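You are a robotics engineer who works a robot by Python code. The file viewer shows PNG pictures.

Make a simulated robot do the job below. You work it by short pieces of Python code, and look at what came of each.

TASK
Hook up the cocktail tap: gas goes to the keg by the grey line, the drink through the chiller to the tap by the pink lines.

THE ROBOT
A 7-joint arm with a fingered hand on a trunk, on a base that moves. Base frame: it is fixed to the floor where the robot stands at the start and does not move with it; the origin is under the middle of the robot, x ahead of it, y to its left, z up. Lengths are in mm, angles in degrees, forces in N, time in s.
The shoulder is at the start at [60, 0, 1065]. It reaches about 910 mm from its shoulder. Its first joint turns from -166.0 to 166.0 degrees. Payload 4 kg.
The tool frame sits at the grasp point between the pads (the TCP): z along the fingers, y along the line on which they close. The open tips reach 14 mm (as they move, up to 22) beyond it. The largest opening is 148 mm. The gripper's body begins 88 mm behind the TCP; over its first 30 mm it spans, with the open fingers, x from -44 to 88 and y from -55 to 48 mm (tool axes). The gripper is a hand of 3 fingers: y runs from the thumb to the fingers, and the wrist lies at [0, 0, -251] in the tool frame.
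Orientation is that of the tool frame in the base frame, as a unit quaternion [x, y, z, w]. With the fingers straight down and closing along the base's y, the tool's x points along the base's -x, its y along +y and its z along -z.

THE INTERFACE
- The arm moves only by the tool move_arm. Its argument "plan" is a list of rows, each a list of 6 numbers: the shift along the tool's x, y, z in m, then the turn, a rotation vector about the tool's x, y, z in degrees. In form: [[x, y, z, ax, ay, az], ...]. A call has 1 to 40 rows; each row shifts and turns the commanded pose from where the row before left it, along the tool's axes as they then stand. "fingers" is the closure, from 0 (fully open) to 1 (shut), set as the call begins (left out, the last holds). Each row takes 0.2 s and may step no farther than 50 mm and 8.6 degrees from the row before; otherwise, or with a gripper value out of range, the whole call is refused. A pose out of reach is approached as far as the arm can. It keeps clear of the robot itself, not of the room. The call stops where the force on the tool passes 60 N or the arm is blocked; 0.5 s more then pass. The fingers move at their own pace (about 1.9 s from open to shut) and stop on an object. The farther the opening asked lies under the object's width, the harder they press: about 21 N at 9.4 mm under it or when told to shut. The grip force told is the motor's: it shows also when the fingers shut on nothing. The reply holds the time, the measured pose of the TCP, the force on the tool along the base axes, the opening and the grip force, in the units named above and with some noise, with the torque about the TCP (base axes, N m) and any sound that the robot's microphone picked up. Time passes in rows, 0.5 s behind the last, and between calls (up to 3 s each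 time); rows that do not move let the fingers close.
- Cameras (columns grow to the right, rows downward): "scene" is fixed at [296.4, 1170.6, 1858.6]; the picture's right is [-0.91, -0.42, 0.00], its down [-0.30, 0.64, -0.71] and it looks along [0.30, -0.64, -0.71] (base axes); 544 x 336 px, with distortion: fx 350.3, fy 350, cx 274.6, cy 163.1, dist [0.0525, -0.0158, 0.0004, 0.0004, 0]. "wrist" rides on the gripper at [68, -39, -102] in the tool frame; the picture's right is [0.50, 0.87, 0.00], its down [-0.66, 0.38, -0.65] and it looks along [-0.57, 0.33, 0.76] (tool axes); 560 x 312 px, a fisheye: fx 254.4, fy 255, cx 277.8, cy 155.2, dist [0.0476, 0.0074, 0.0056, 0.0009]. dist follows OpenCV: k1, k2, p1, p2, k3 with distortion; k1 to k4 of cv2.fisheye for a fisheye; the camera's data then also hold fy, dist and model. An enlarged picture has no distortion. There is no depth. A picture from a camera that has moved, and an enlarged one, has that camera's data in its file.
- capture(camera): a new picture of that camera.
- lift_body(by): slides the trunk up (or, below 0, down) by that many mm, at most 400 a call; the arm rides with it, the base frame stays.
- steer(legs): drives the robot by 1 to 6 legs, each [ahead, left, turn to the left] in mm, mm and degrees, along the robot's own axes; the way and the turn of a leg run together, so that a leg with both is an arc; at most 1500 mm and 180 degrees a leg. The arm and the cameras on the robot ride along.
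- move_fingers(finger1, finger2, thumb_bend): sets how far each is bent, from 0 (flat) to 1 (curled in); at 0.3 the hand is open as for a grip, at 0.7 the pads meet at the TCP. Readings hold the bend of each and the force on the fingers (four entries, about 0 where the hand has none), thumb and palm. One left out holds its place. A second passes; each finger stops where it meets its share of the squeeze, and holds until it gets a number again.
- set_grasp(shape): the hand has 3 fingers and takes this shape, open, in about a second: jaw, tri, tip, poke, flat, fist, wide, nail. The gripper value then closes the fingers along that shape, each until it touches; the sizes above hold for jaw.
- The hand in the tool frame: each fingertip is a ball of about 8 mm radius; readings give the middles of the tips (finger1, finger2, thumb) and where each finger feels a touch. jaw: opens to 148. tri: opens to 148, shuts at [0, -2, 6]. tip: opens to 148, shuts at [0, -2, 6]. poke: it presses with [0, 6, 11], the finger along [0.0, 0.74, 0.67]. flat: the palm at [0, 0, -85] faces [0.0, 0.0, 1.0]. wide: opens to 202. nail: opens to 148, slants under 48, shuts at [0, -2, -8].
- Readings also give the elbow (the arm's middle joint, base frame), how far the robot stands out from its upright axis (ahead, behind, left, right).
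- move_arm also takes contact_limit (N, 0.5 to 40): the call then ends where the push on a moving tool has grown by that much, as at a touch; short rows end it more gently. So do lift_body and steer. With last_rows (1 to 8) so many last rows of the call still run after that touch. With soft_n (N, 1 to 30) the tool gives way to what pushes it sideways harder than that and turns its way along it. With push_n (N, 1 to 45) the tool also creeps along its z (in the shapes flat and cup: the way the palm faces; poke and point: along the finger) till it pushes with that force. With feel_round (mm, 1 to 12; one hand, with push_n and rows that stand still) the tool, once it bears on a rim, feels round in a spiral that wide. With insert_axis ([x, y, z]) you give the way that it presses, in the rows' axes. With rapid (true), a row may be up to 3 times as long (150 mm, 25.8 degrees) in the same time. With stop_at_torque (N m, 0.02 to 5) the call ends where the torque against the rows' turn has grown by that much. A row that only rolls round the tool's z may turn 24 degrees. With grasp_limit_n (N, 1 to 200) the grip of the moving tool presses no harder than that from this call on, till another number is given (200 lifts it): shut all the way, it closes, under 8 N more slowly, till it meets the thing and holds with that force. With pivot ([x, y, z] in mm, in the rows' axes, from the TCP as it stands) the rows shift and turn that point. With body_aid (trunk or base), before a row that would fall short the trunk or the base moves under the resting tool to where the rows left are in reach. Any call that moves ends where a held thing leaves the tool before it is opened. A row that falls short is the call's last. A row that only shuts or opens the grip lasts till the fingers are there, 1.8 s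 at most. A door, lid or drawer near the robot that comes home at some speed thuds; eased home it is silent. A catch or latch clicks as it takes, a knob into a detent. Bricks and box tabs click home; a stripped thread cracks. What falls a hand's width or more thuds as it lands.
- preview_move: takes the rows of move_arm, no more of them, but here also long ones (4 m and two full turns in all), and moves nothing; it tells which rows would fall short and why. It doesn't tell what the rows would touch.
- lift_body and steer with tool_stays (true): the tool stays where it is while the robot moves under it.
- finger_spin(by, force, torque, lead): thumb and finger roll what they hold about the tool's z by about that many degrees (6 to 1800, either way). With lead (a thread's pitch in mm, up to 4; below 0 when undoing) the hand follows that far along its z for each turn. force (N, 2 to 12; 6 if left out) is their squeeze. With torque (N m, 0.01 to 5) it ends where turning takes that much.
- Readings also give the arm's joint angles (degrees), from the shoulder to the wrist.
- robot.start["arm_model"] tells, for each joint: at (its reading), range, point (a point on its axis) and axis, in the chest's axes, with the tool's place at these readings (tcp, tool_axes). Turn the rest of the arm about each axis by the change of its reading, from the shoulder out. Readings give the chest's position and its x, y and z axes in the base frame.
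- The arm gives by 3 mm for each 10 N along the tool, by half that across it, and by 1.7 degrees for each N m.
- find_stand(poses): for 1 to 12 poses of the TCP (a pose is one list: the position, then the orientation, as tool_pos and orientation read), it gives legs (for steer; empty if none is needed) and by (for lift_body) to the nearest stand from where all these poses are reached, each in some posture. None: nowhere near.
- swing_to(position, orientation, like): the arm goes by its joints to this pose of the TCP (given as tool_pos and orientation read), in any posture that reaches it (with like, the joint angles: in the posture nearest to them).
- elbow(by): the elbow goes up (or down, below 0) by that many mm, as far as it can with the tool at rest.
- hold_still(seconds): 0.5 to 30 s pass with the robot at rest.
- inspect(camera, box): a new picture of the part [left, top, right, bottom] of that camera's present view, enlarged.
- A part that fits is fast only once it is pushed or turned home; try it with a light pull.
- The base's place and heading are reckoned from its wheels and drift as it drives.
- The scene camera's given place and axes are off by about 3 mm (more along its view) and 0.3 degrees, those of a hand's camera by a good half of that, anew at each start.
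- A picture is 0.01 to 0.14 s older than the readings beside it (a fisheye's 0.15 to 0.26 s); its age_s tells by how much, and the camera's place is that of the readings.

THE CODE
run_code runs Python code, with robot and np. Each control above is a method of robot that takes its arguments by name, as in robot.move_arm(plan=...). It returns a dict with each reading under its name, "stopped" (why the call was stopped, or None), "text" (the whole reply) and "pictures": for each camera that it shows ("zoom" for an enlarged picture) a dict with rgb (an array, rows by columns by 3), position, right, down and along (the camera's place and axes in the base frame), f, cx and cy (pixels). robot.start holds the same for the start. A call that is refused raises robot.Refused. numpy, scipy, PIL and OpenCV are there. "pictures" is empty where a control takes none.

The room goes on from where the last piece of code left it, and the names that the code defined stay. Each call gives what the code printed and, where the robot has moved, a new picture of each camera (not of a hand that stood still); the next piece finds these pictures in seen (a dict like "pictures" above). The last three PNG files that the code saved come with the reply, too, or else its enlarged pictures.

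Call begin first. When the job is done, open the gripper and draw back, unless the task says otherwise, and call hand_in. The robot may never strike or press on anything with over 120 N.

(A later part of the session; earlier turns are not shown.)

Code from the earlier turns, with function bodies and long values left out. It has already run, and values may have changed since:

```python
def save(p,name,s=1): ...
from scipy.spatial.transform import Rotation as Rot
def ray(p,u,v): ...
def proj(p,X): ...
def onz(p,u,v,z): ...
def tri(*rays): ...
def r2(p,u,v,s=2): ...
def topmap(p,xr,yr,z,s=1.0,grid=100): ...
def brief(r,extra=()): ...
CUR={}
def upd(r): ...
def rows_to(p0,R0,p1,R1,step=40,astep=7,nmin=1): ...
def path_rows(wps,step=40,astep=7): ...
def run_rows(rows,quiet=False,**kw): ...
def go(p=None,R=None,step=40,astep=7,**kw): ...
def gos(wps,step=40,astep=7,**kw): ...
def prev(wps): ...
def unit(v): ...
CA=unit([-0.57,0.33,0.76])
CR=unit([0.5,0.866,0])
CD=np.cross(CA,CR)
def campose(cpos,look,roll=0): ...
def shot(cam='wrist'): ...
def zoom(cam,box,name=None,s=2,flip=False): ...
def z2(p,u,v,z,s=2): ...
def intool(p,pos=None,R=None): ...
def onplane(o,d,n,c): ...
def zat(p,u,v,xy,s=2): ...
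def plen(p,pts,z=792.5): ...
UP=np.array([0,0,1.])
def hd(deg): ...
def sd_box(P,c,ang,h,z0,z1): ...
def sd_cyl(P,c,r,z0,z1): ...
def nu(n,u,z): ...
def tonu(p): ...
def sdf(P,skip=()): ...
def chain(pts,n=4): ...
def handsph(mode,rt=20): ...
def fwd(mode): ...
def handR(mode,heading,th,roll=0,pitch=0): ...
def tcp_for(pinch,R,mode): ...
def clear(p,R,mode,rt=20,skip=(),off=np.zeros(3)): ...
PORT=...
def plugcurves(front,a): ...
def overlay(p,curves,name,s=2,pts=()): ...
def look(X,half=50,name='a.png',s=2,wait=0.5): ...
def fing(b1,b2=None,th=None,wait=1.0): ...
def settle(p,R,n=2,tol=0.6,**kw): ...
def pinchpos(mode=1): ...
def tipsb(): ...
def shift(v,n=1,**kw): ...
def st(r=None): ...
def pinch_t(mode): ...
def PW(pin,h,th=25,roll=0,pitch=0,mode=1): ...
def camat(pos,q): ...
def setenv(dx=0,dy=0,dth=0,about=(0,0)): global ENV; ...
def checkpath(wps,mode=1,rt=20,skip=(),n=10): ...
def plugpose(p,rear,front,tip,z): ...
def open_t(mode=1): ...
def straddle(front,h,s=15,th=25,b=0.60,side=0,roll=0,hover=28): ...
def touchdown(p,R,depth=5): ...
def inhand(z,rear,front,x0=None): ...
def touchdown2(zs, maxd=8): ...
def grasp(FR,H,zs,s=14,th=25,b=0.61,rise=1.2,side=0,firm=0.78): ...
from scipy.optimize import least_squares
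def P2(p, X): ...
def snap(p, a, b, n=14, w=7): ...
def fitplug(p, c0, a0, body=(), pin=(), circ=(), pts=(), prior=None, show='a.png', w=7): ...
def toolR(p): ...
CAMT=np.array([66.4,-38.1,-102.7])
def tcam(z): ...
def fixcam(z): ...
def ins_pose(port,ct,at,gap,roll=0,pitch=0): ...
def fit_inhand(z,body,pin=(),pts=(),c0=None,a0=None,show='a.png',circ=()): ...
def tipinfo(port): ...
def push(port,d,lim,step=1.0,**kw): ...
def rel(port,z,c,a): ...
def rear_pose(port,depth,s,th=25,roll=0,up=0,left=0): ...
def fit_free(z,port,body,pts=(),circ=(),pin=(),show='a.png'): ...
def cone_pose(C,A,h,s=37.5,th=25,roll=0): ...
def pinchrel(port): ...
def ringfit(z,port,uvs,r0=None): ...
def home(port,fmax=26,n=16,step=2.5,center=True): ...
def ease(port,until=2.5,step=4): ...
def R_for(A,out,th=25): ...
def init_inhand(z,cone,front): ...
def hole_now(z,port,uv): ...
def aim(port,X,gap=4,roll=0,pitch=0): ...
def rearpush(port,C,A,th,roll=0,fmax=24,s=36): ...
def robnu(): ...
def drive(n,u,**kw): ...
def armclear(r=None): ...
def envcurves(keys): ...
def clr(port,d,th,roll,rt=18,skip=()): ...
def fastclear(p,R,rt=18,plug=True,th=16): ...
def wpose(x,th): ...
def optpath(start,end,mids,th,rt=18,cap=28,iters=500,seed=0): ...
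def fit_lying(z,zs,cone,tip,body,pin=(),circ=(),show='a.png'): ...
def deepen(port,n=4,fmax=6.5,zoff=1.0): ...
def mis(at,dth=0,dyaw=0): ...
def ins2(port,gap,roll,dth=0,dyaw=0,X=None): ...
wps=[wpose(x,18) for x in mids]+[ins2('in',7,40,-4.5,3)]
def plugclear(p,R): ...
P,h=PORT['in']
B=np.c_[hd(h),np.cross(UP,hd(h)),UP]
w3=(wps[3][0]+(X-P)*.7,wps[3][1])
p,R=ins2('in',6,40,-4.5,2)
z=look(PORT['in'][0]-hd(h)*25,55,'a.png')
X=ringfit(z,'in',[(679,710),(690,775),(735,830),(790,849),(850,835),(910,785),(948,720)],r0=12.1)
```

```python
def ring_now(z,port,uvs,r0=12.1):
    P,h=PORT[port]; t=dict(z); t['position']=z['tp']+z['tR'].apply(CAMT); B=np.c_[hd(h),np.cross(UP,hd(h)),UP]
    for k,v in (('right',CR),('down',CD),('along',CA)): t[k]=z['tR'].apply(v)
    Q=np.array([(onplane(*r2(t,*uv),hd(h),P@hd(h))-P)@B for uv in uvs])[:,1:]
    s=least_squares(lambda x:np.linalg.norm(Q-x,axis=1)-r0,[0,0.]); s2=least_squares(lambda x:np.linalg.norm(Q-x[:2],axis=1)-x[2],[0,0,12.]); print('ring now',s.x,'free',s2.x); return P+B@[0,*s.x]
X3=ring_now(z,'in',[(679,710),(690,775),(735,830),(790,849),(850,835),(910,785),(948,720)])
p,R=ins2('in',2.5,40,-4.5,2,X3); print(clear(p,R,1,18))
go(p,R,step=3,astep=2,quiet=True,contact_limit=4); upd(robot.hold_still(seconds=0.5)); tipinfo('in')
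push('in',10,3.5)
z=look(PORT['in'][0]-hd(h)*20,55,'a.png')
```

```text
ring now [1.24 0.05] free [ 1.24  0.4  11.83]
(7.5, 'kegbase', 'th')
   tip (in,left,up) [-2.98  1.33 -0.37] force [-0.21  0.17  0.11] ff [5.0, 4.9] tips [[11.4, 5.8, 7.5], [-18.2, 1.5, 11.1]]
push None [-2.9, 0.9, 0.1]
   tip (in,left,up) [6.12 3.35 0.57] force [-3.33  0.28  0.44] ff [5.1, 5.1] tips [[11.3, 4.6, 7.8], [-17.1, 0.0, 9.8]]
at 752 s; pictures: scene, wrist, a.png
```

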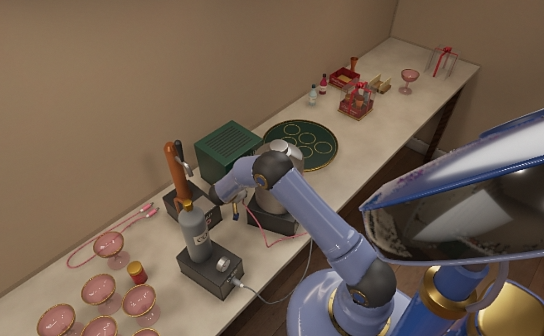

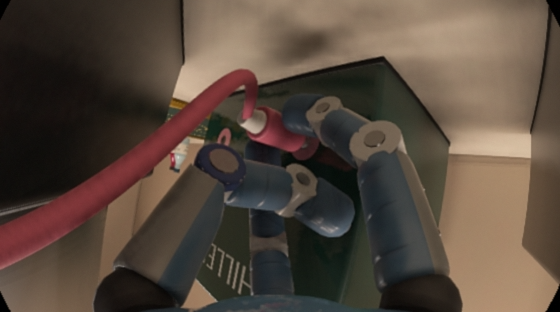

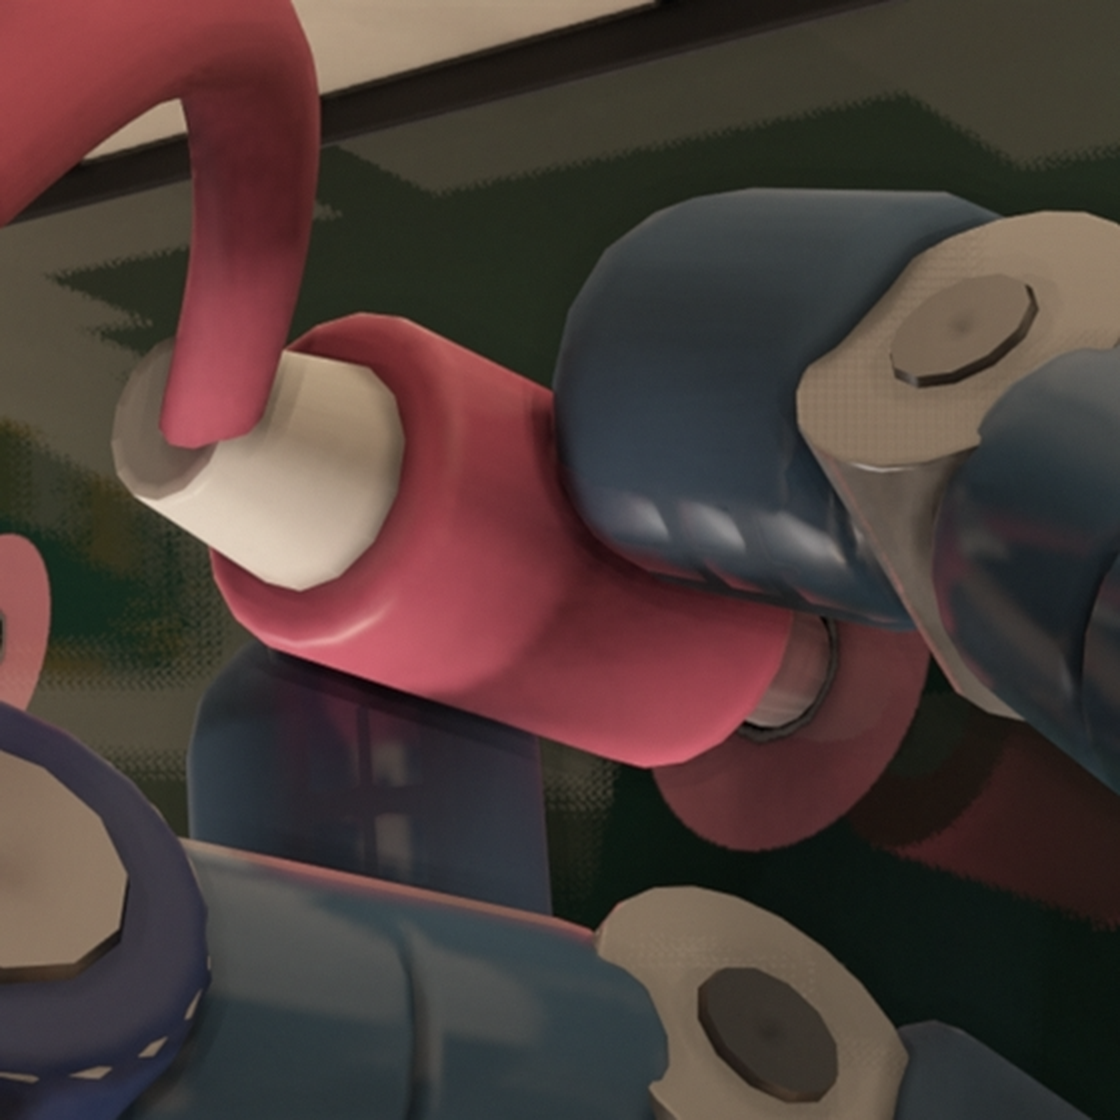

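```python
X=ringfit(z,'in',[(655,772),(690,825),(755,851),(810,840),(870,790),(915,715),(929,660)],r0=12.1)
PORT['in']=((PORT['in'][0]+X)/2,h)
pinchrel('in')
deepen('in',3,fmax=5.5)
upd(robot.hold_still(seconds=0.5)); print(clear(CUR['p'],CUR['R'],1,18),CUR['r'].get('touch'))
z=look(PORT['in'][0]-hd(h)*20,55,'a.png')
```

```text
ring centre [0.74 0.32] r 12.0 rms 0.09862359822695728
   pinch rel [-26.34   6.45   2.14] F [-3.16  0.4   0.3 ] ff [5.1, 5.1] tips [[11.3, 4.6, 7.8], [-17.1, 0.0, 9.8]] [] None
   pinch rel [-26.25   3.41   0.7 ] F [-4.1   0.71  0.2 ] ff [5.3, 5.2] tips [[12.0, 4.5, 7.8], [-16.8, -1.1, 10.3]] [] None
   pinch rel [-25.65   3.96   0.68] F [-4.35  0.53  0.4 ] ff [5.6, 5.2] tips [[12.0, 4.5, 7.8], [-16.3, -1.7, 9.2]] [] None
   pinch rel [-23.11   2.04   0.46] F [-5.48  1.12 -0.2 ] ff [6.0, 5.2] tips [[13.0, 3.4, 8.2], [-16.3, -1.5, 8.3]] [] None
(0.4, 'chiller', 'f2') [[7.3, 2.3, 7.9], [-10.9, -1.3, 10.7], None]
at 755 s; pictures: scene, wrist, a.png
```

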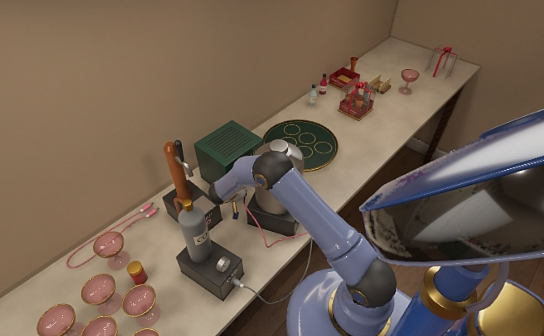

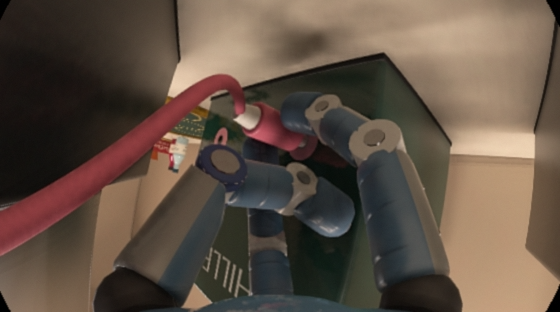

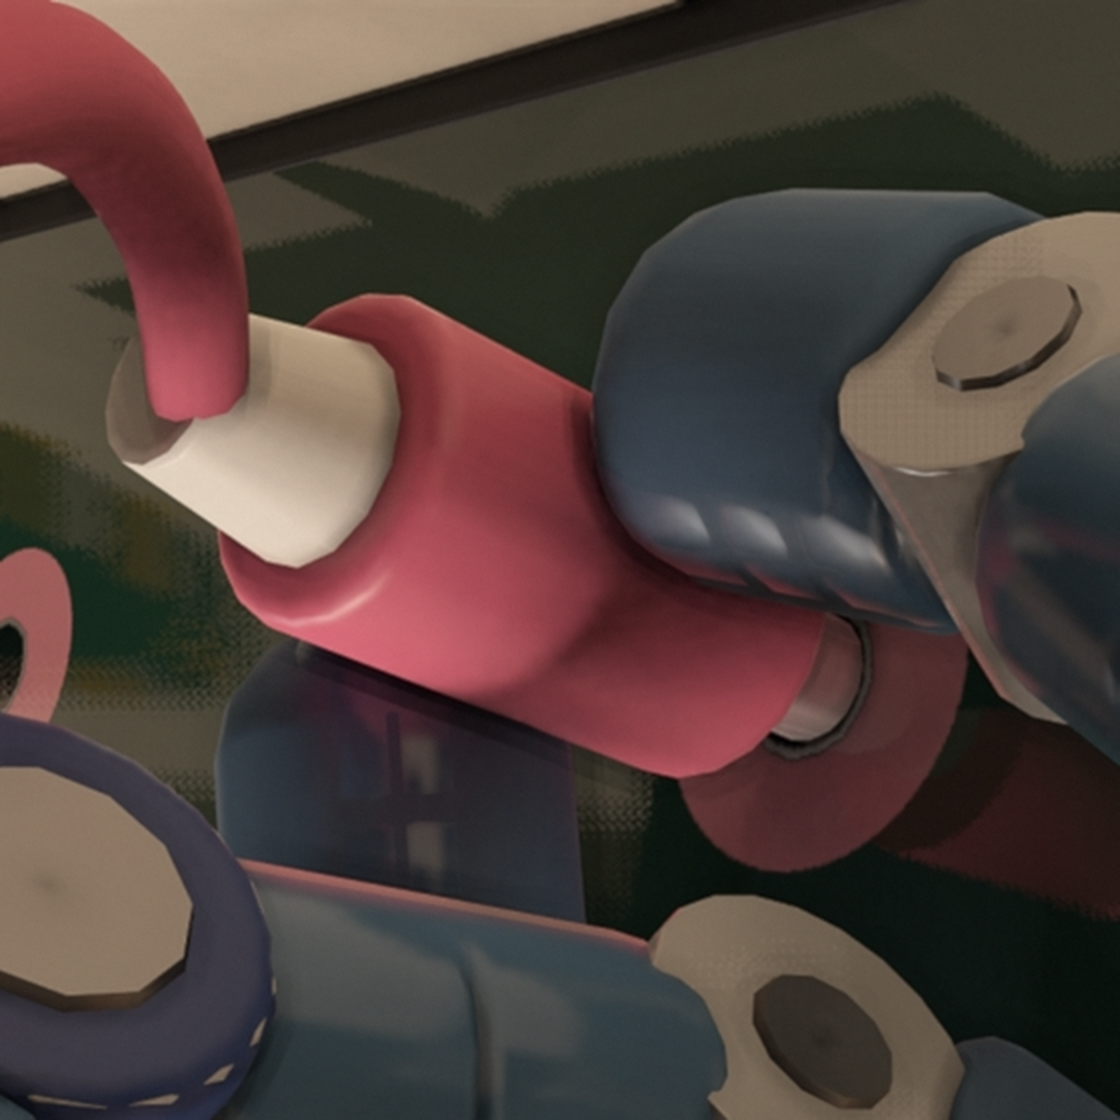

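```python
X=ringfit(z,'in',[(681,785),(715,845),(785,872),(840,860),(905,805),(950,730),(967,660)],r0=12.1)
old=PORT['in']; PORT['in']=(X,h)
C,A=fit_free(z,'in',body=[((290,632),(660,768)),((435,310),(580,388))],circ=[(0,9,[(822,625),(803,690),(745,755)]),(-30,9,[(222,555),(250,610),(370,294)]),(-40,4.5,[(108,405),(135,462),(125,350)])])
t=fixcam(z); print('pinch',(tipsb()[:2]-X)@B)
print('in hand',CUR['R'].inv().apply(C-CUR['p']),CUR['R'].inv().apply(A)*100)
```

```text
ring centre [0.05 0.58] r 12.0 rms 0.0975483889749303
fit rms 0.78 front [796.88 421.6  831.11] axis [ 93.59 -35.19   1.75]
tip rel [ 5.15 -0.45 -0.07] yaw -3.3 pitch 1.0 gap 9.8
pinch [[-23.11  13.42  -9.61]
 [-23.11  -9.44   9.37]]
in hand [-4.68 12.69 13.92] [-20.67  90.77  36.52]
at 755 s; pictures: a.png
```

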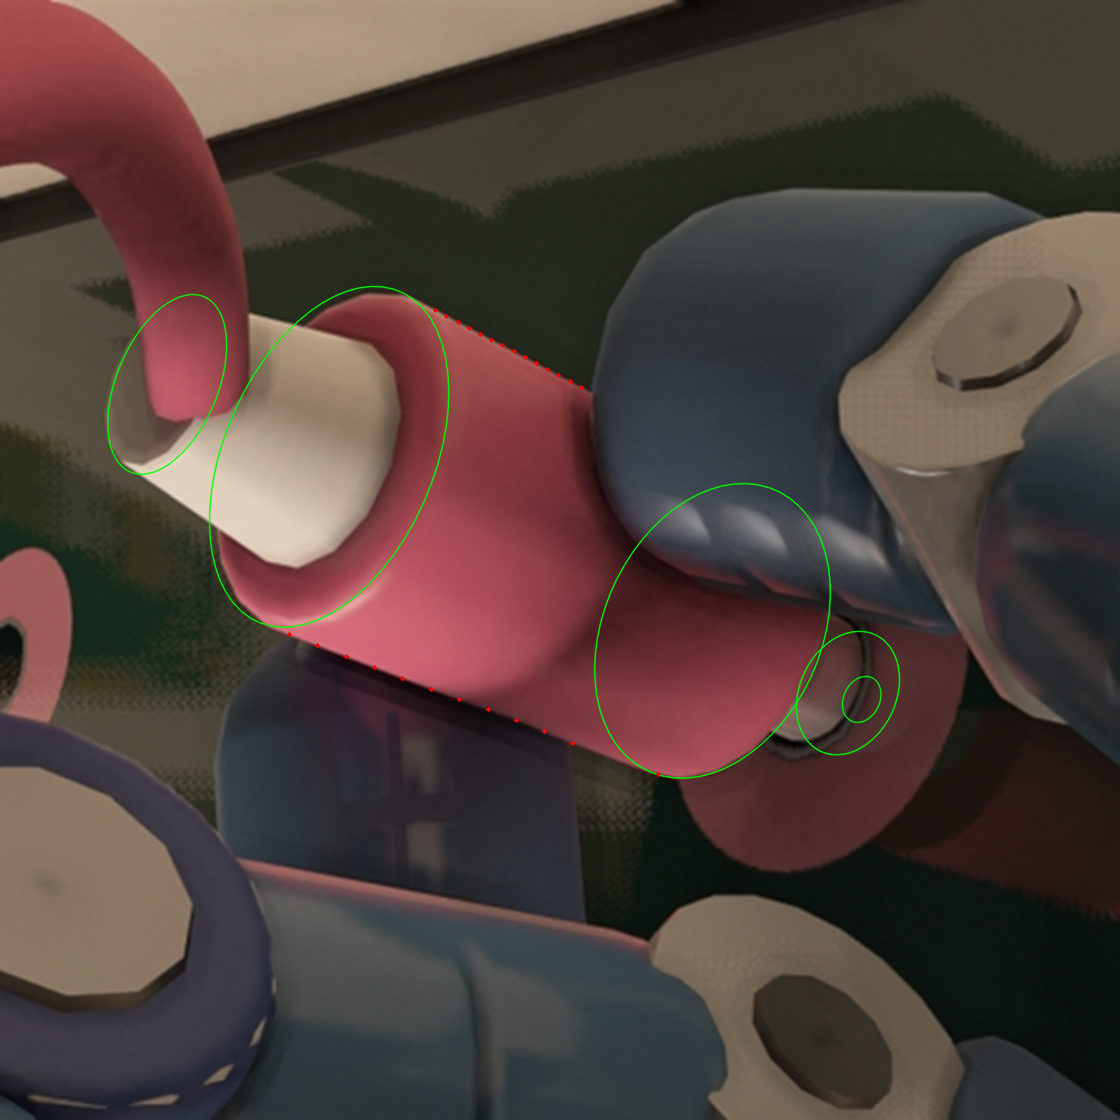

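```python
shift(B@[-1.5,-1.5,0],2,quiet=True); pinchrel('in')
pc=tipsb()[:2].mean(0); ax=CUR['R'].apply([1,0,0]); 
cands=[]
for a_ in (-4,4):
    Rn=Rot.from_rotvec(ax*np.radians(a_))*CUR['R']; pn=pc+(Rn*CUR['R'].inv()).apply(CUR['p']-pc); cands.append((clear(pn+hd(h)*4,Rn,1,18),pn,Rn)); print(a_,cands[-1][0])
_,pn,Rn=max(cands,key=lambda c:c[0][0])
go(pn,Rn,step=2,astep=1.5,quiet=True); pinchrel('in')
for v in [(1,-1,0),(0.7,1,1),(0.7,0,-2),(0.7,-1,1)]:
    r=shift(B@np.array(v,float),1,quiet=True); pinchrel('in')
    if -np.array(r['force'])@hd(h)>5.5: break
z=look(PORT['in'][0]-hd(h)*20,55,'a.png')
```

```text
pinch rel [-24.52   1.89  -0.64] F [-3.92  1.82  0.5 ] ff [6.3, 5.0] tips [[12.1, 3.9, 8.1], [-16.3, -1.5, 8.3]] [] None
-4 (-0.3, 'chiller', 'f2')
4 (-5.5, 'chiller', 'f2')
   pinch rel [-23.34   2.17  -0.39] F [-3.6   0.45  0.4 ] ff [5.9, 5.2] tips [[12.1, 3.9, 8.1], [-15.6, -1.1, 9.7]] [] None
   pinch rel [-23.43   1.83   0.27] F [-3.78  1.02 -0.4 ] ff [6.1, 4.8] tips [[12.1, 3.9, 8.1], [-15.5, -1.9, 9.0]] [] None
   pinch rel [-23.46   0.23   0.01] F [-4.83  0.38 -0.7 ] ff [6.1, 4.9] tips [[11.4, 3.3, 8.2], [-15.5, -1.9, 9.0]] [] None
   pinch rel [-23.32   0.16   0.03] F [-3.44  0.61  0.1 ] ff [5.8, 5.1] tips [[11.4, 3.3, 8.2], [-15.5, -1.9, 9.0]] [] None
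   pinch rel [-21.6   -0.67  -0.57] F [-5.14  1.02 -0.6 ] ff [6.2, 5.0] tips [[11.4, 3.3, 8.2], [-15.5, -1.9, 9.0]] [] None
at 759 s; pictures: scene, wrist, a.png
```

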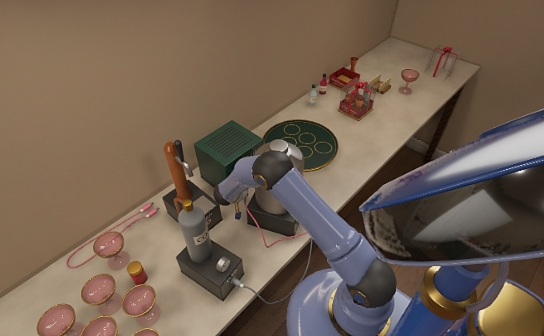

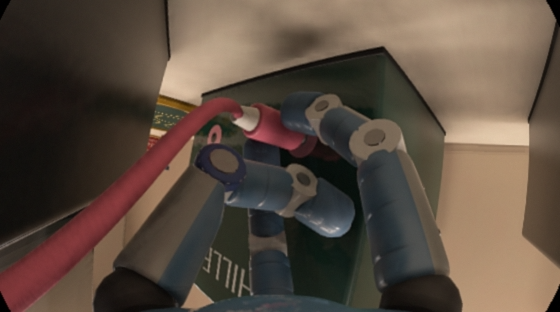

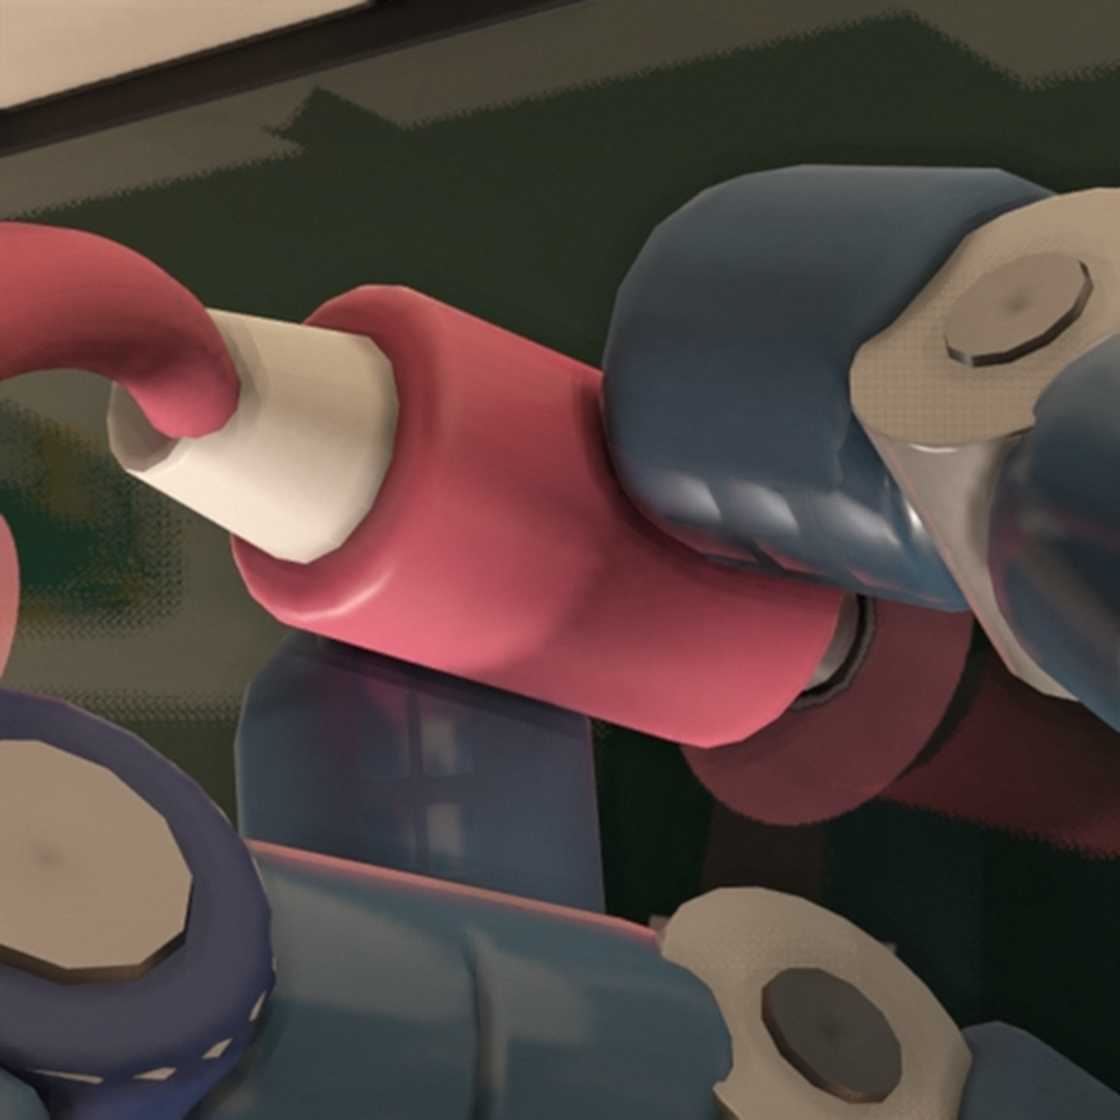

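```python
shift(-hd(h)*3.5,2,quiet=True); pinchrel('in')
fing(0.645,0.62,wait=0.5)
shift(-hd(h)*6,2,quiet=True); pinchrel('in')
fing(0.62,0.62,wait=0.5)
for th_ in (10,12,14):
    p,R=rear_pose('in',8,35,up=0,th=th_,roll=42); print(th_,clear(p,R,1,21))
p,R=rear_pose('in',8,35,up=0,th=12,roll=42); c_=checkpath([(p,R)],rt=21)
if c_[0][0]>-1:
    go(p,R,step=3,astep=2,contact_limit=5); upd(robot.hold_still(seconds=0.5)); armclear(); pinchrel('in')
z=look(PORT['in'][0]-hd(h)*22,55,'a.png')
```

```text
pinch rel [-22.4    1.54  -0.05] F [-0.98  1.47  0.  ] ff [5.4, 4.8] tips [[12.2, 4.7, 8.2], [-16.7, 0.6, 9.9]] [] None
bend [0.64, 0.62, 1.0] tips [[17.4, 9.6, 6.1], [-19.9, 10.6, 5.6], [0.0, 28.7, -37.7]] ff [0.1, 0.0, 0.0, 0.1, 0.0, 0.0] F [0.14, 0.14, 0.16]
   pinch rel [-22.92   4.95   3.47] F [-0.88  0.14  0.3 ] ff [0.0, 0.0] tips [[17.4, 9.6, 6.1], [-19.9, 10.6, 5.6]] [] None
bend [0.62, 0.62, 0.99] tips [[20.2, 11.6, 5.9], [-19.9, 10.6, 5.6], [0.0, 28.7, -37.7]] ff [0.0, 0.0, 0.0, 0.0, 0.1, 0.0] F [0.21, -0.11, -0.07]
10 (8.6, 'kegbase', 'th')
12 (5.8, 'kegbase', 'th')
14 (3.0, 'kegbase', 'th')
clearance [(5.3, 'kegbase', 'th')]
t 765.7 pos [758.4, 436.2, 834.1] q [0.728, 0.58, -0.226, 0.287] F [-0.6, 0.2, -1.2] T [0.03, -0.02, 0.01] open 36.2 gf 0.0 stop None joint angles:[-2.3, 55.1, 2.4, 87.5, -66.5, 48.2, 50.2]
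   arm clear 40 spout elbow [ 310.97  788.4  1250.8 ] wrist [ 535.73  809.44 1018.  ] J [-2.3, 55.1, 2.4, 87.5, -66.5, 48.2, 50.2]
   pinch rel [-38.75   0.83  -0.03] F [ 0.47 -0.05  0.  ] ff [0.0, 0.0] tips [[20.2, 11.6, 5.9], [-19.9, 10.6, 5.6]] [] None
at 767 s; pictures: scene, wrist, a.png
```

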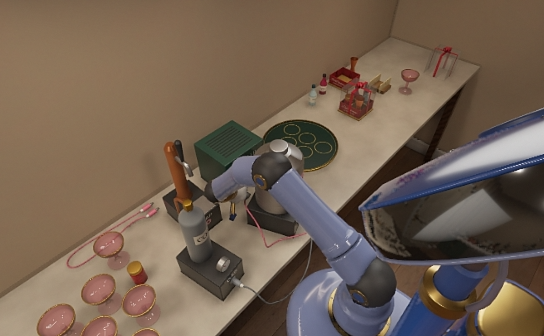

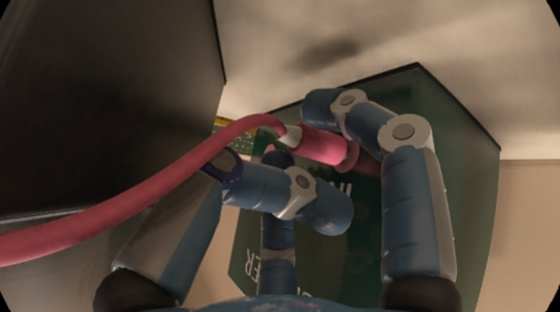

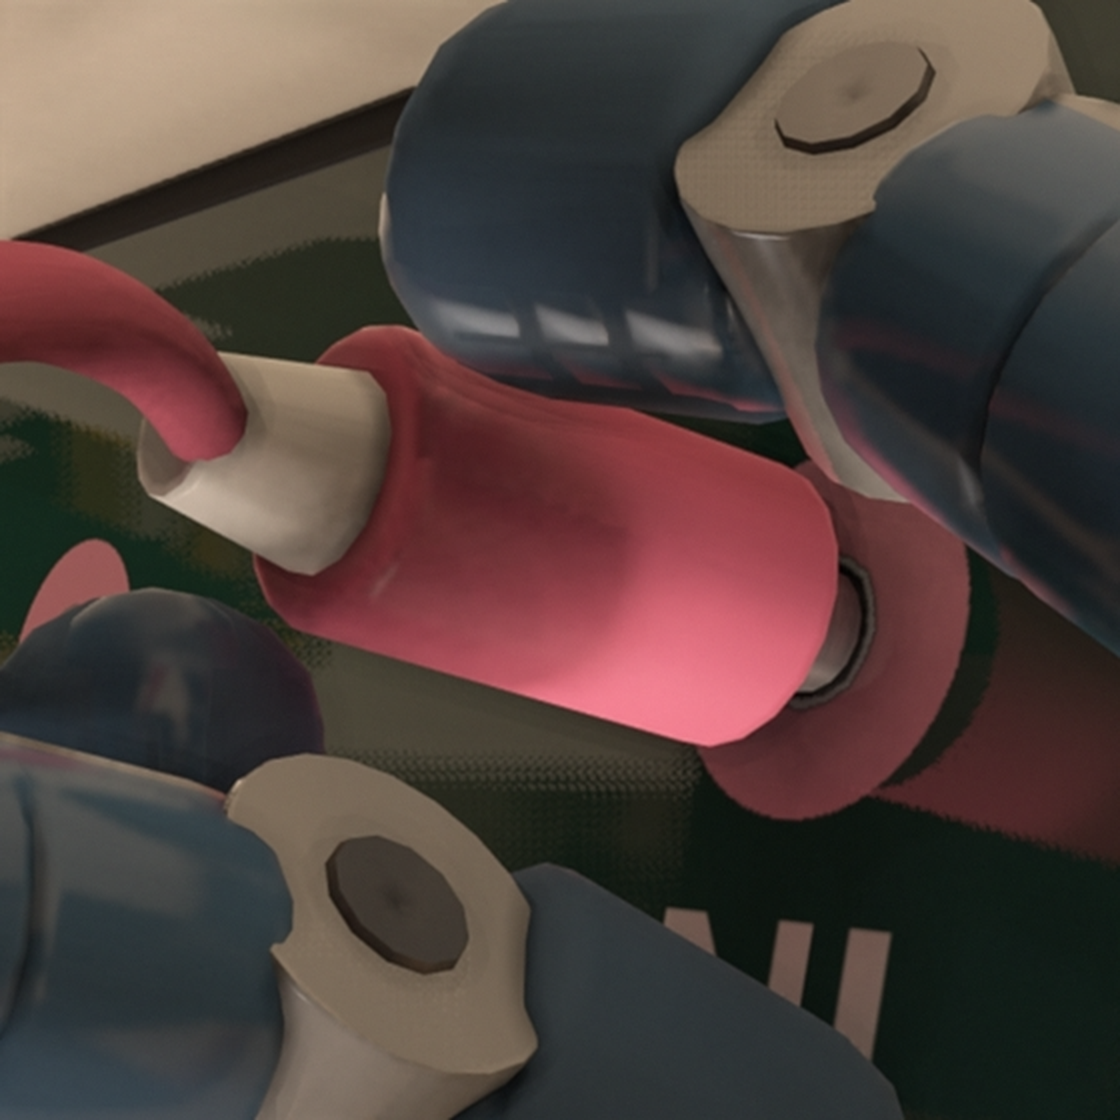

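```python
X=ringfit(z,'in',[(697,752),(730,800),(790,820),(845,808),(905,760),(950,685),(969,600),(962,545)],r0=12.1)
PORT['in']=((PORT['in'][0]+X*2)/3,h)
C,A=fit_free(z,'in',body=[((305,631),(690,741)),((640,412),(790,467))],circ=[(0,9,[(828,510),(838,570),(815,660),(760,730)]),(-30,9,[(255,565),(275,610),(380,326)]),(-40,4.5,[(137,450),(152,495)])])
for th_ in (10,12):
    p,R=cone_pose(C,A,h,s=36,th=th_,roll=42); print(th_,clear(p,R,1,20),clear(p+hd(h)*20,R,1,14))
```

```text
ring centre [-0.72 -0.77] r 12.0 rms 0.054401503996925324
fit rms 0.61 front [798.5  420.42 830.6 ] axis [ 95.14 -30.8   -0.36]
tip rel [ 7.08  0.09 -0.38] yaw -0.6 pitch -0.2 gap 7.9
10 (7.0, 'kegbase', 'th') (1.4, 'chiller', 'th')
12 (4.1, 'kegbase', 'th') (3.1, 'chiller', 'th')
at 767 s; pictures: a.png
```

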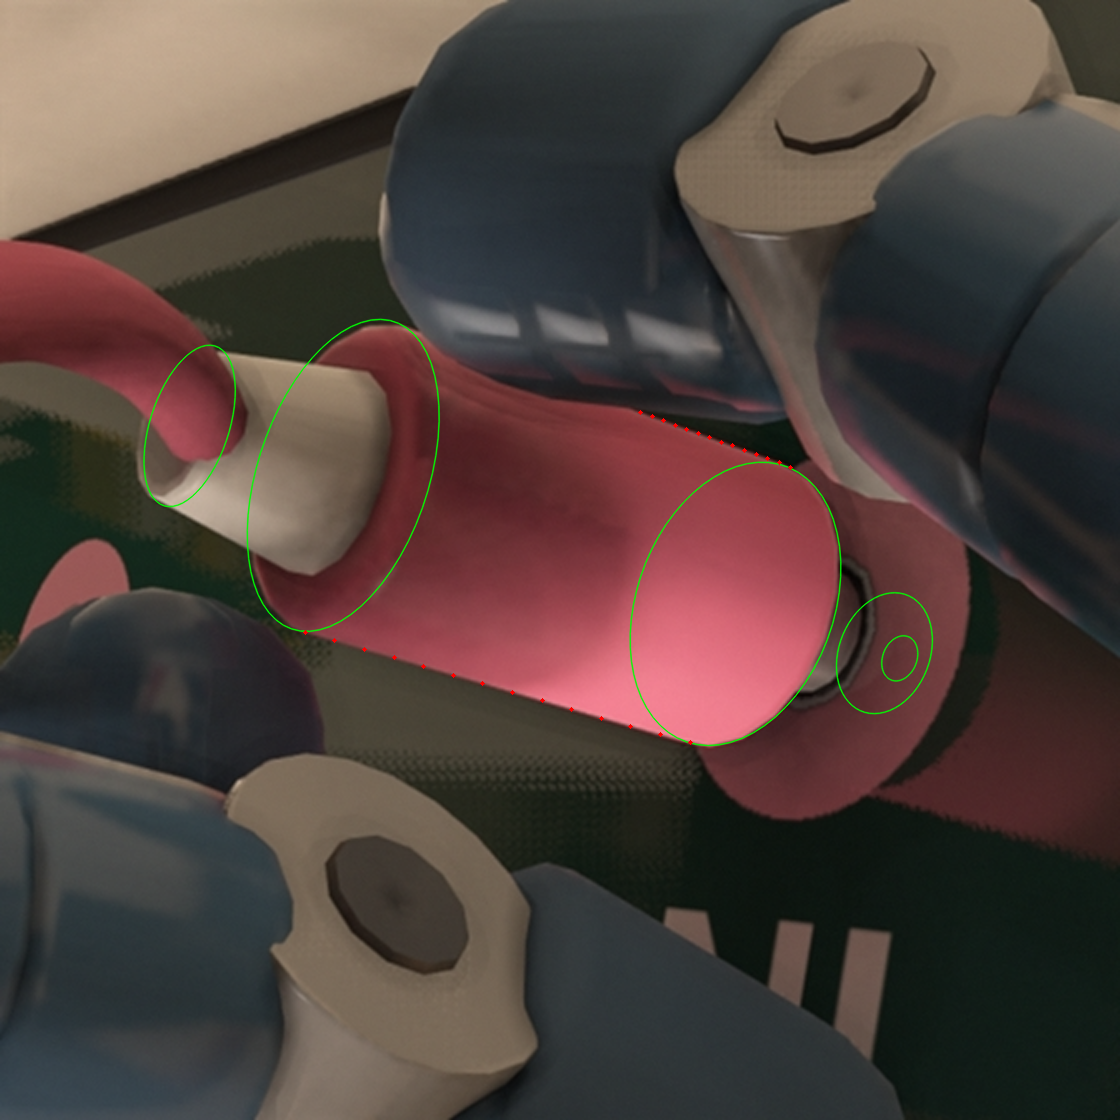

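```python
def home2(port,dth=0.6,fmax=24,n=16,step=2.5):
    P,h=PORT[port];B=np.c_[hd(h),np.cross(UP,hd(h)),UP]
    for i in range(n):
        pc=tipsb()[:2].mean(0); e=(pc-P)@B; cor=-np.clip(e[1:]*0.5,-1,1)
        dR=Rot.from_rotvec(-CUR['R'].apply([1,0,0])*np.radians(dth if i<9 else 0))
        d=CUR['R'].inv().apply(B@[step,*cor]+(dR.apply(CUR['p']-pc)-(CUR['p']-pc)))/2000
        r=run_rows([[*map(float,d),-(dth if i<9 else 0)/2,0,0]]*2,quiet=True); pinchrel(port); print('      ',clear(CUR['p'],CUR['R'],1,12),r['finger forces'][2:])
        if -np.array(r['force'])@hd(h)>fmax or r['stopped'] or 'heard' in r['text']: break
    return r
p,R=cone_pose(C,A,h,s=36,th=12,roll=42)
go(p,R,step=3,astep=2,quiet=True); settle(p,R,n=2)
robot.move_fingers(finger1=0.66,finger2=0.66); upd(robot.move_fingers(finger1=0.70,finger2=0.70)); pinchrel('in')
shift(hd(h)*1.0,1,quiet=True)
robot.move_fingers(finger1=0.74,finger2=0.74); upd(robot.hold_still(seconds=0.5)); pinchrel('in')
r=home2('in')
```

```text
pinch rel [-44.86  -0.62  -1.54] F [0.47 0.38 0.33] ff [6.6, 6.7] tips [[10.1, 4.5, 7.1], [-9.8, 5.0, 8.2]] [] None
   pinch rel [-45.4   -1.02  -2.13] F [ 1.47 -0.04  0.21] ff [3.5, 3.8] tips [[10.9, 4.4, 7.3], [-9.2, 4.3, 6.5]] [] None
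   pinch rel [-43.39   0.38  -1.42] F [-2.63 -0.3   0.6 ] ff [3.5, 3.8] tips [[11.0, 3.0, 7.2], [-9.7, 3.3, 6.3]] [] None
       (7.4, 'kegbase', 'th') [0.0, 0.0, 0.1, 0.0]
   pinch rel [-43.75   0.47   1.96] F [-4.08  1.66  0.2 ] ff [4.0, 4.2] tips [[10.0, 0.8, 5.7], [-9.4, 1.0, 5.0]] [] None
       (8.9, 'kegbase', 'th') [0.0, 0.0, 0.0, 0.0]
   pinch rel [-42.23   1.02   1.28] F [-5.62 -1.12 -0.2 ] ff [4.4, 4.6] tips [[11.5, 0.4, 6.1], [-9.4, 1.0, 4.5]] [] None
       (9.6, 'kegbase', 'th') [0.1, 0.0, 0.1, 0.0]
   pinch rel [-42.28  -0.54  -0.06] F [-7.82 -0.45  0.8 ] ff [5.2, 5.1] tips [[11.0, -1.2, 5.5], [-8.8, -1.5, 4.7]] [] None
       (9.5, 'kegbase', 'th') [0.0, 0.1, 0.1, 0.0]
   pinch rel [-42.83   0.07  -1.88] F [-8.29  0.04  0.  ] ff [5.9, 5.8] tips [[10.2, -2.0, 5.1], [-9.3, -2.1, 4.0]] [] None
       (9.3, 'kegbase', 'th') [0.0, 0.0, 0.1, 0.0]
   pinch rel [-40.92   0.36   0.03] F [-9.59  1.2  -0.7 ] ff [6.9, 5.8] tips [[11.1, -3.3, 5.3], [-9.6, -2.3, 4.2]] [] None
       (11.3, 'kegbase', 'th') [0.0, 0.0, 0.0, 0.0]
   pinch rel [-39.56   1.18   1.26] F [-10.87   0.28  -0.6 ] ff [8.4, 5.4] tips [[10.6, -4.6, 4.4], [-8.2, -5.4, 3.2]] [] None
       (10.3, 'chiller', 'th') [0.0, 0.0, 0.0, 0.1]
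   pinch rel [-39.58   0.09  -1.32] F [-12.17   1.76  -0.5 ] ff [9.3, 6.0] tips [[10.8, -6.4, 5.1], [-7.8, -5.7, 2.0]] [] None
       (9.7, 'chiller', 'th') [0.1, 0.0, 0.1, 0.0]
   pinch rel [-38.35   0.04   1.14] F [-14.06   2.43  -0.7 ] ff [10.3, 6.5] tips [[10.8, -6.5, 3.4], [-9.2, -6.5, 1.7]] [] None
       (8.3, 'chiller', 'th') [0.1, 0.0, 0.0, 0.0]
   pinch rel [-38.44  -0.44   0.17] F [-16.37   0.77  -0.1 ] ff [11.1, 7.2] tips [[11.5, -8.1, 2.6], [-9.1, -8.0, 2.4]] [] None
       (6.8, 'chiller', 'th') [0.0, 0.0, 0.1, 0.0]
  !! heard: snap
   pinch rel [-35.89   1.83  -0.04] F [-12.48   0.72  -0.5 ] ff [9.5, 6.5] tips [[11.5, -8.1, 2.6], [-9.1, -8.0, 2.4]] ['heard: snap'] None
       (4.3, 'chiller', 'th') [0.0, 0.0, 0.0, 0.0]
at 780 s; pictures: scene, wrist
```

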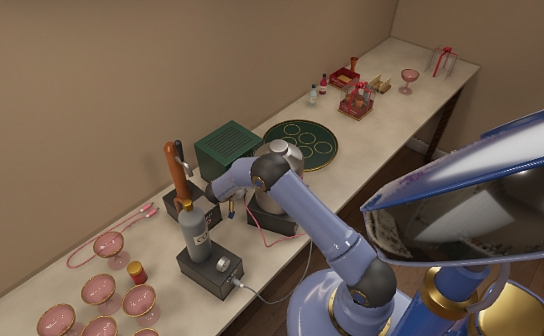

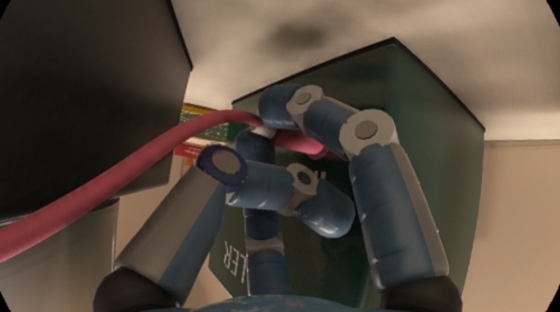

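```python
ease('in',until=1.5); print(clear(CUR['p'],CUR['R'],1,22)); fing(0.61,wait=0.6)
z=look(PORT['in'][0]-hd(h)*20,55,'a.png'); armclear()
```

```text
pinch rel [-35.47   0.34  -0.89] F [-8.86  1.54 -0.3 ] ff [8.6, 5.8] tips [[11.9, -5.9, 3.7], [-8.9, -5.7, 1.4]] [] None
   pinch rel [-35.51   0.81  -1.2 ] F [-6.52  1.43 -0.2 ] ff [7.3, 5.0] tips [[11.8, -4.4, 4.9], [-9.6, -4.6, 2.9]] [] None
   pinch rel [-35.95  -0.03  -0.27] F [-2.99  0.53 -0.5 ] ff [6.1, 4.3] tips [[11.0, -1.3, 6.4], [-8.8, -2.0, 4.5]] [] None
   pinch rel [-35.96   0.36  -0.05] F [-1.09 -0.55 -1.5 ] ff [5.8, 3.3] tips [[10.8, -0.3, 6.4], [-8.2, -1.5, 3.1]] [] None
   pinch rel [-37.82   2.16  -0.5 ] F [ 0.63  1.35 -1.7 ] ff [5.5, 3.1] tips [[11.5, 1.2, 6.1], [-9.1, -1.5, 2.5]] [] None
   pinch rel [-37.61   0.47  -0.06] F [ 1.74  1.8  -0.7 ] ff [5.1, 3.0] tips [[11.0, 3.6, 7.3], [-7.5, -0.8, 2.8]] [] None
(7.2, 'kegbase', 'th')
bend [0.61, 0.61, 1.0] tips [[21.4, 12.2, 6.1], [-21.1, 12.7, 6.8], [-1.3, 28.6, -38.6]] ff [0.1, 0.0, 0.0, 0.0, 0.0, 0.0] F [-0.03, 0.03, -0.02]
   arm clear 47 co2 elbow [ 308.73  794.41 1257.4 ] wrist [ 522.79  806.5  1012.57] J [-3.8, 54.2, -0.1, 91.1, -74.4, 43.1, 57.6]
at 786 s; pictures: scene, wrist, a.png
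```

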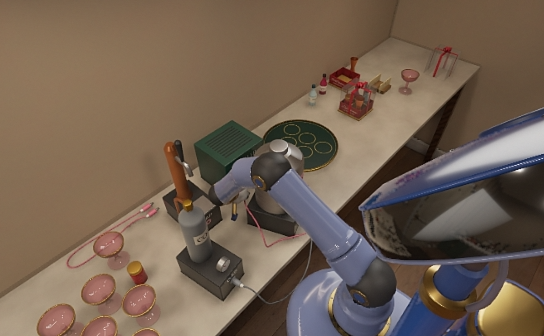

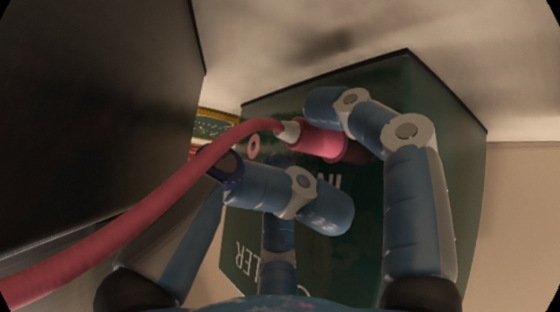

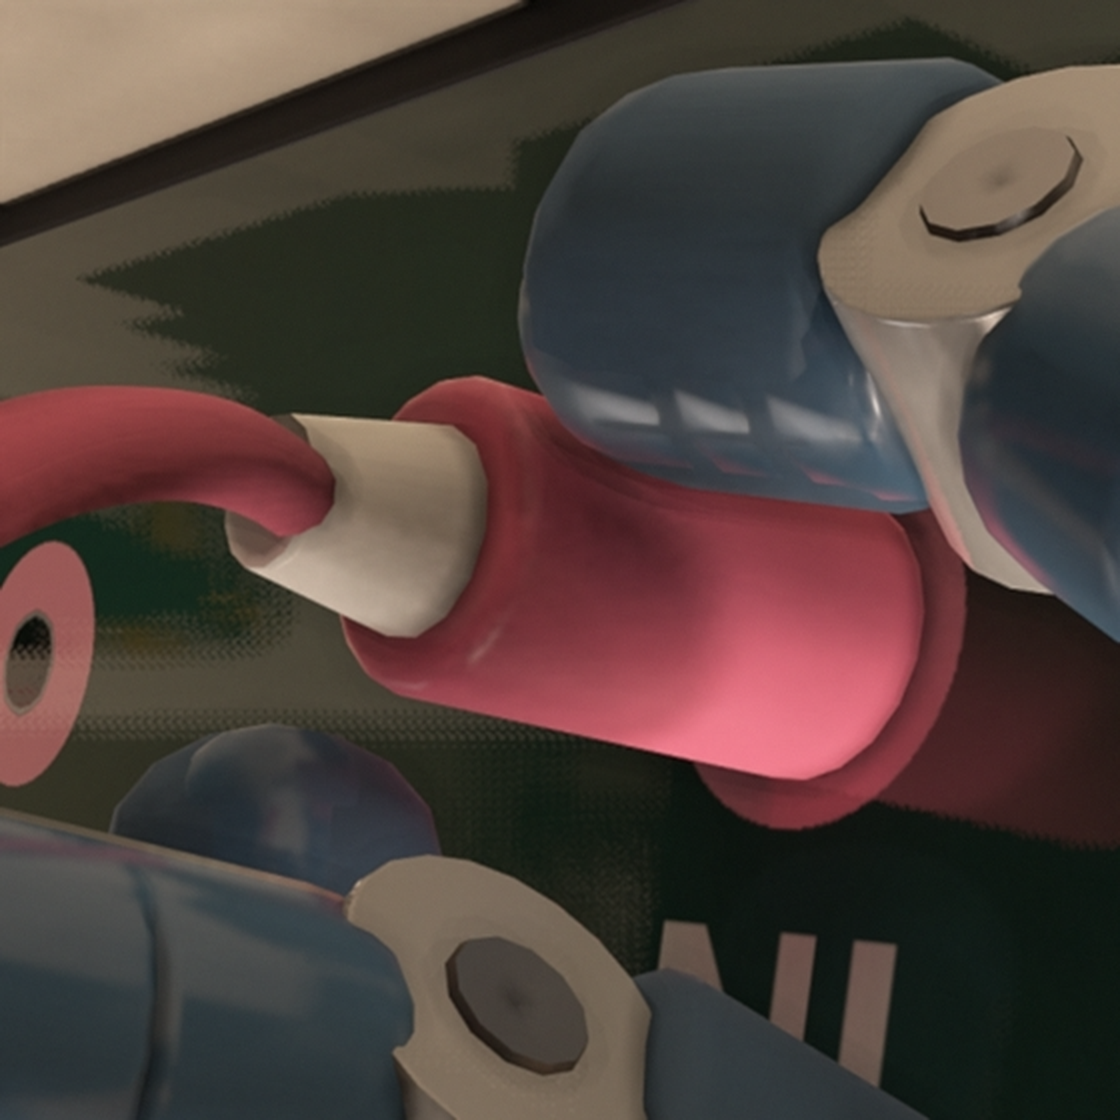

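```python
p1=(CUR['p']+CUR['R'].apply([0,-3,-20]),CUR['R'])
back=[p1,w3,wps[2]]
checkpath(back,rt=21)
for w in back:
    r=go(*w,step=6,astep=3,contact_limit=4,quiet=True); print(r['stopped'],r['force'])
    if r['stopped']: break
armclear()
W=shot('wrist'); save(W,'w.png',2)
```

```text
clearance [(7.1, 'kegbase', 'th'), (9.6, 'kegbase', 'th'), (21.9, 'kegbase', 'th')]
None [-0.6, 0.1, 0.5]
None [-0.8, 0.1, 0.0]
None [-0.1, 0.6, 0.3]
   arm clear 55 co2 elbow [ 259.83  778.92 1323.8 ] wrist [ 525.13  818.45 1136.39] J [0.6, 40.6, 8.0, 91.2, -50.8, 53.3, 54.9]
at 793 s; pictures: scene, wrist, w.png
```

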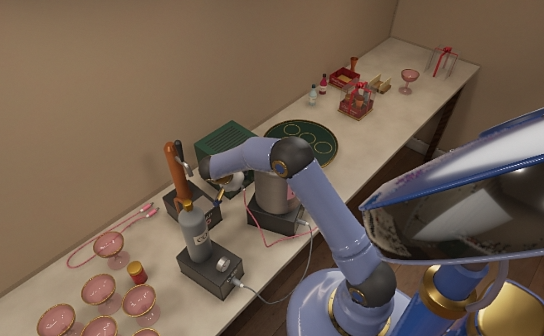

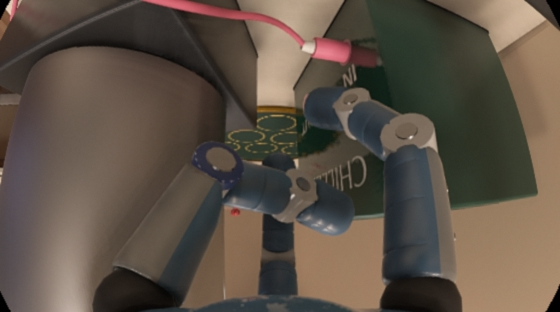

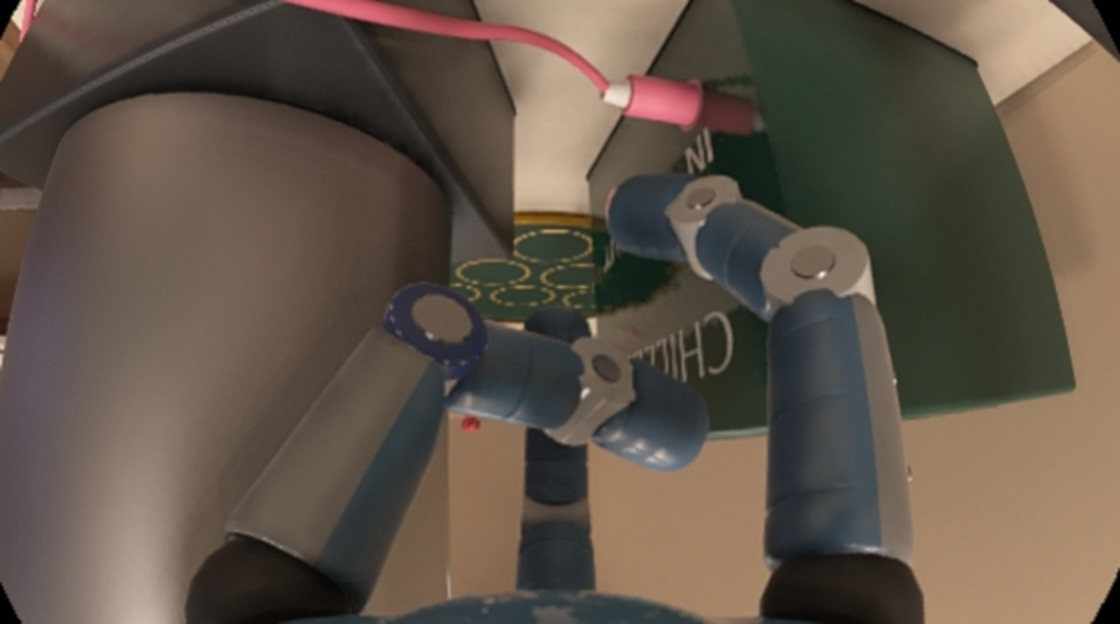

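```python
v1=PW(nu(490,785,980),-17,25); v2=PW(nu(470,790,870),-10,30,roll=-10)
back=[wps[1],wps[0],v1]; checkpath(back+[v2],rt=21)
gos(back,step=20,astep=5); armclear()
zt1=look(PORT['tap'][0],40,'a.png')
W=shot('wrist'); overlay(W,envcurves(['kegbase','chiller','gasbase','tapbase']),'w.png',2,pts=[PORT[k][0] for k in ('in','tap')])
```

```text
clearance [(25.1, 'keg', 'palm'), (31.5, 'keg', 'f2'), (30.7, 'keg', 'f2'), (32.8, 'kegbase', 'f2')]
t 795.9 pos [698.0, 600.2, 986.8] q [0.786, 0.579, 0.127, 0.175] F [0.5, 0.1, 0.8] T [-0.01, -0.01, 0.01] open 36.9 gf 0.1 stop None joint angles:[24.5, 13.0, 29.1, 122.6, -19.8, 22.0, 18.7]
   arm clear 140 keg elbow [ 117.37  745.68 1409.6 ] wrist [ 375.12  784.57 1214.32] J [24.5, 13.0, 29.1, 122.6, -19.8, 22.0, 18.7]
at 797 s; pictures: scene, wrist, a.png, w.png
```

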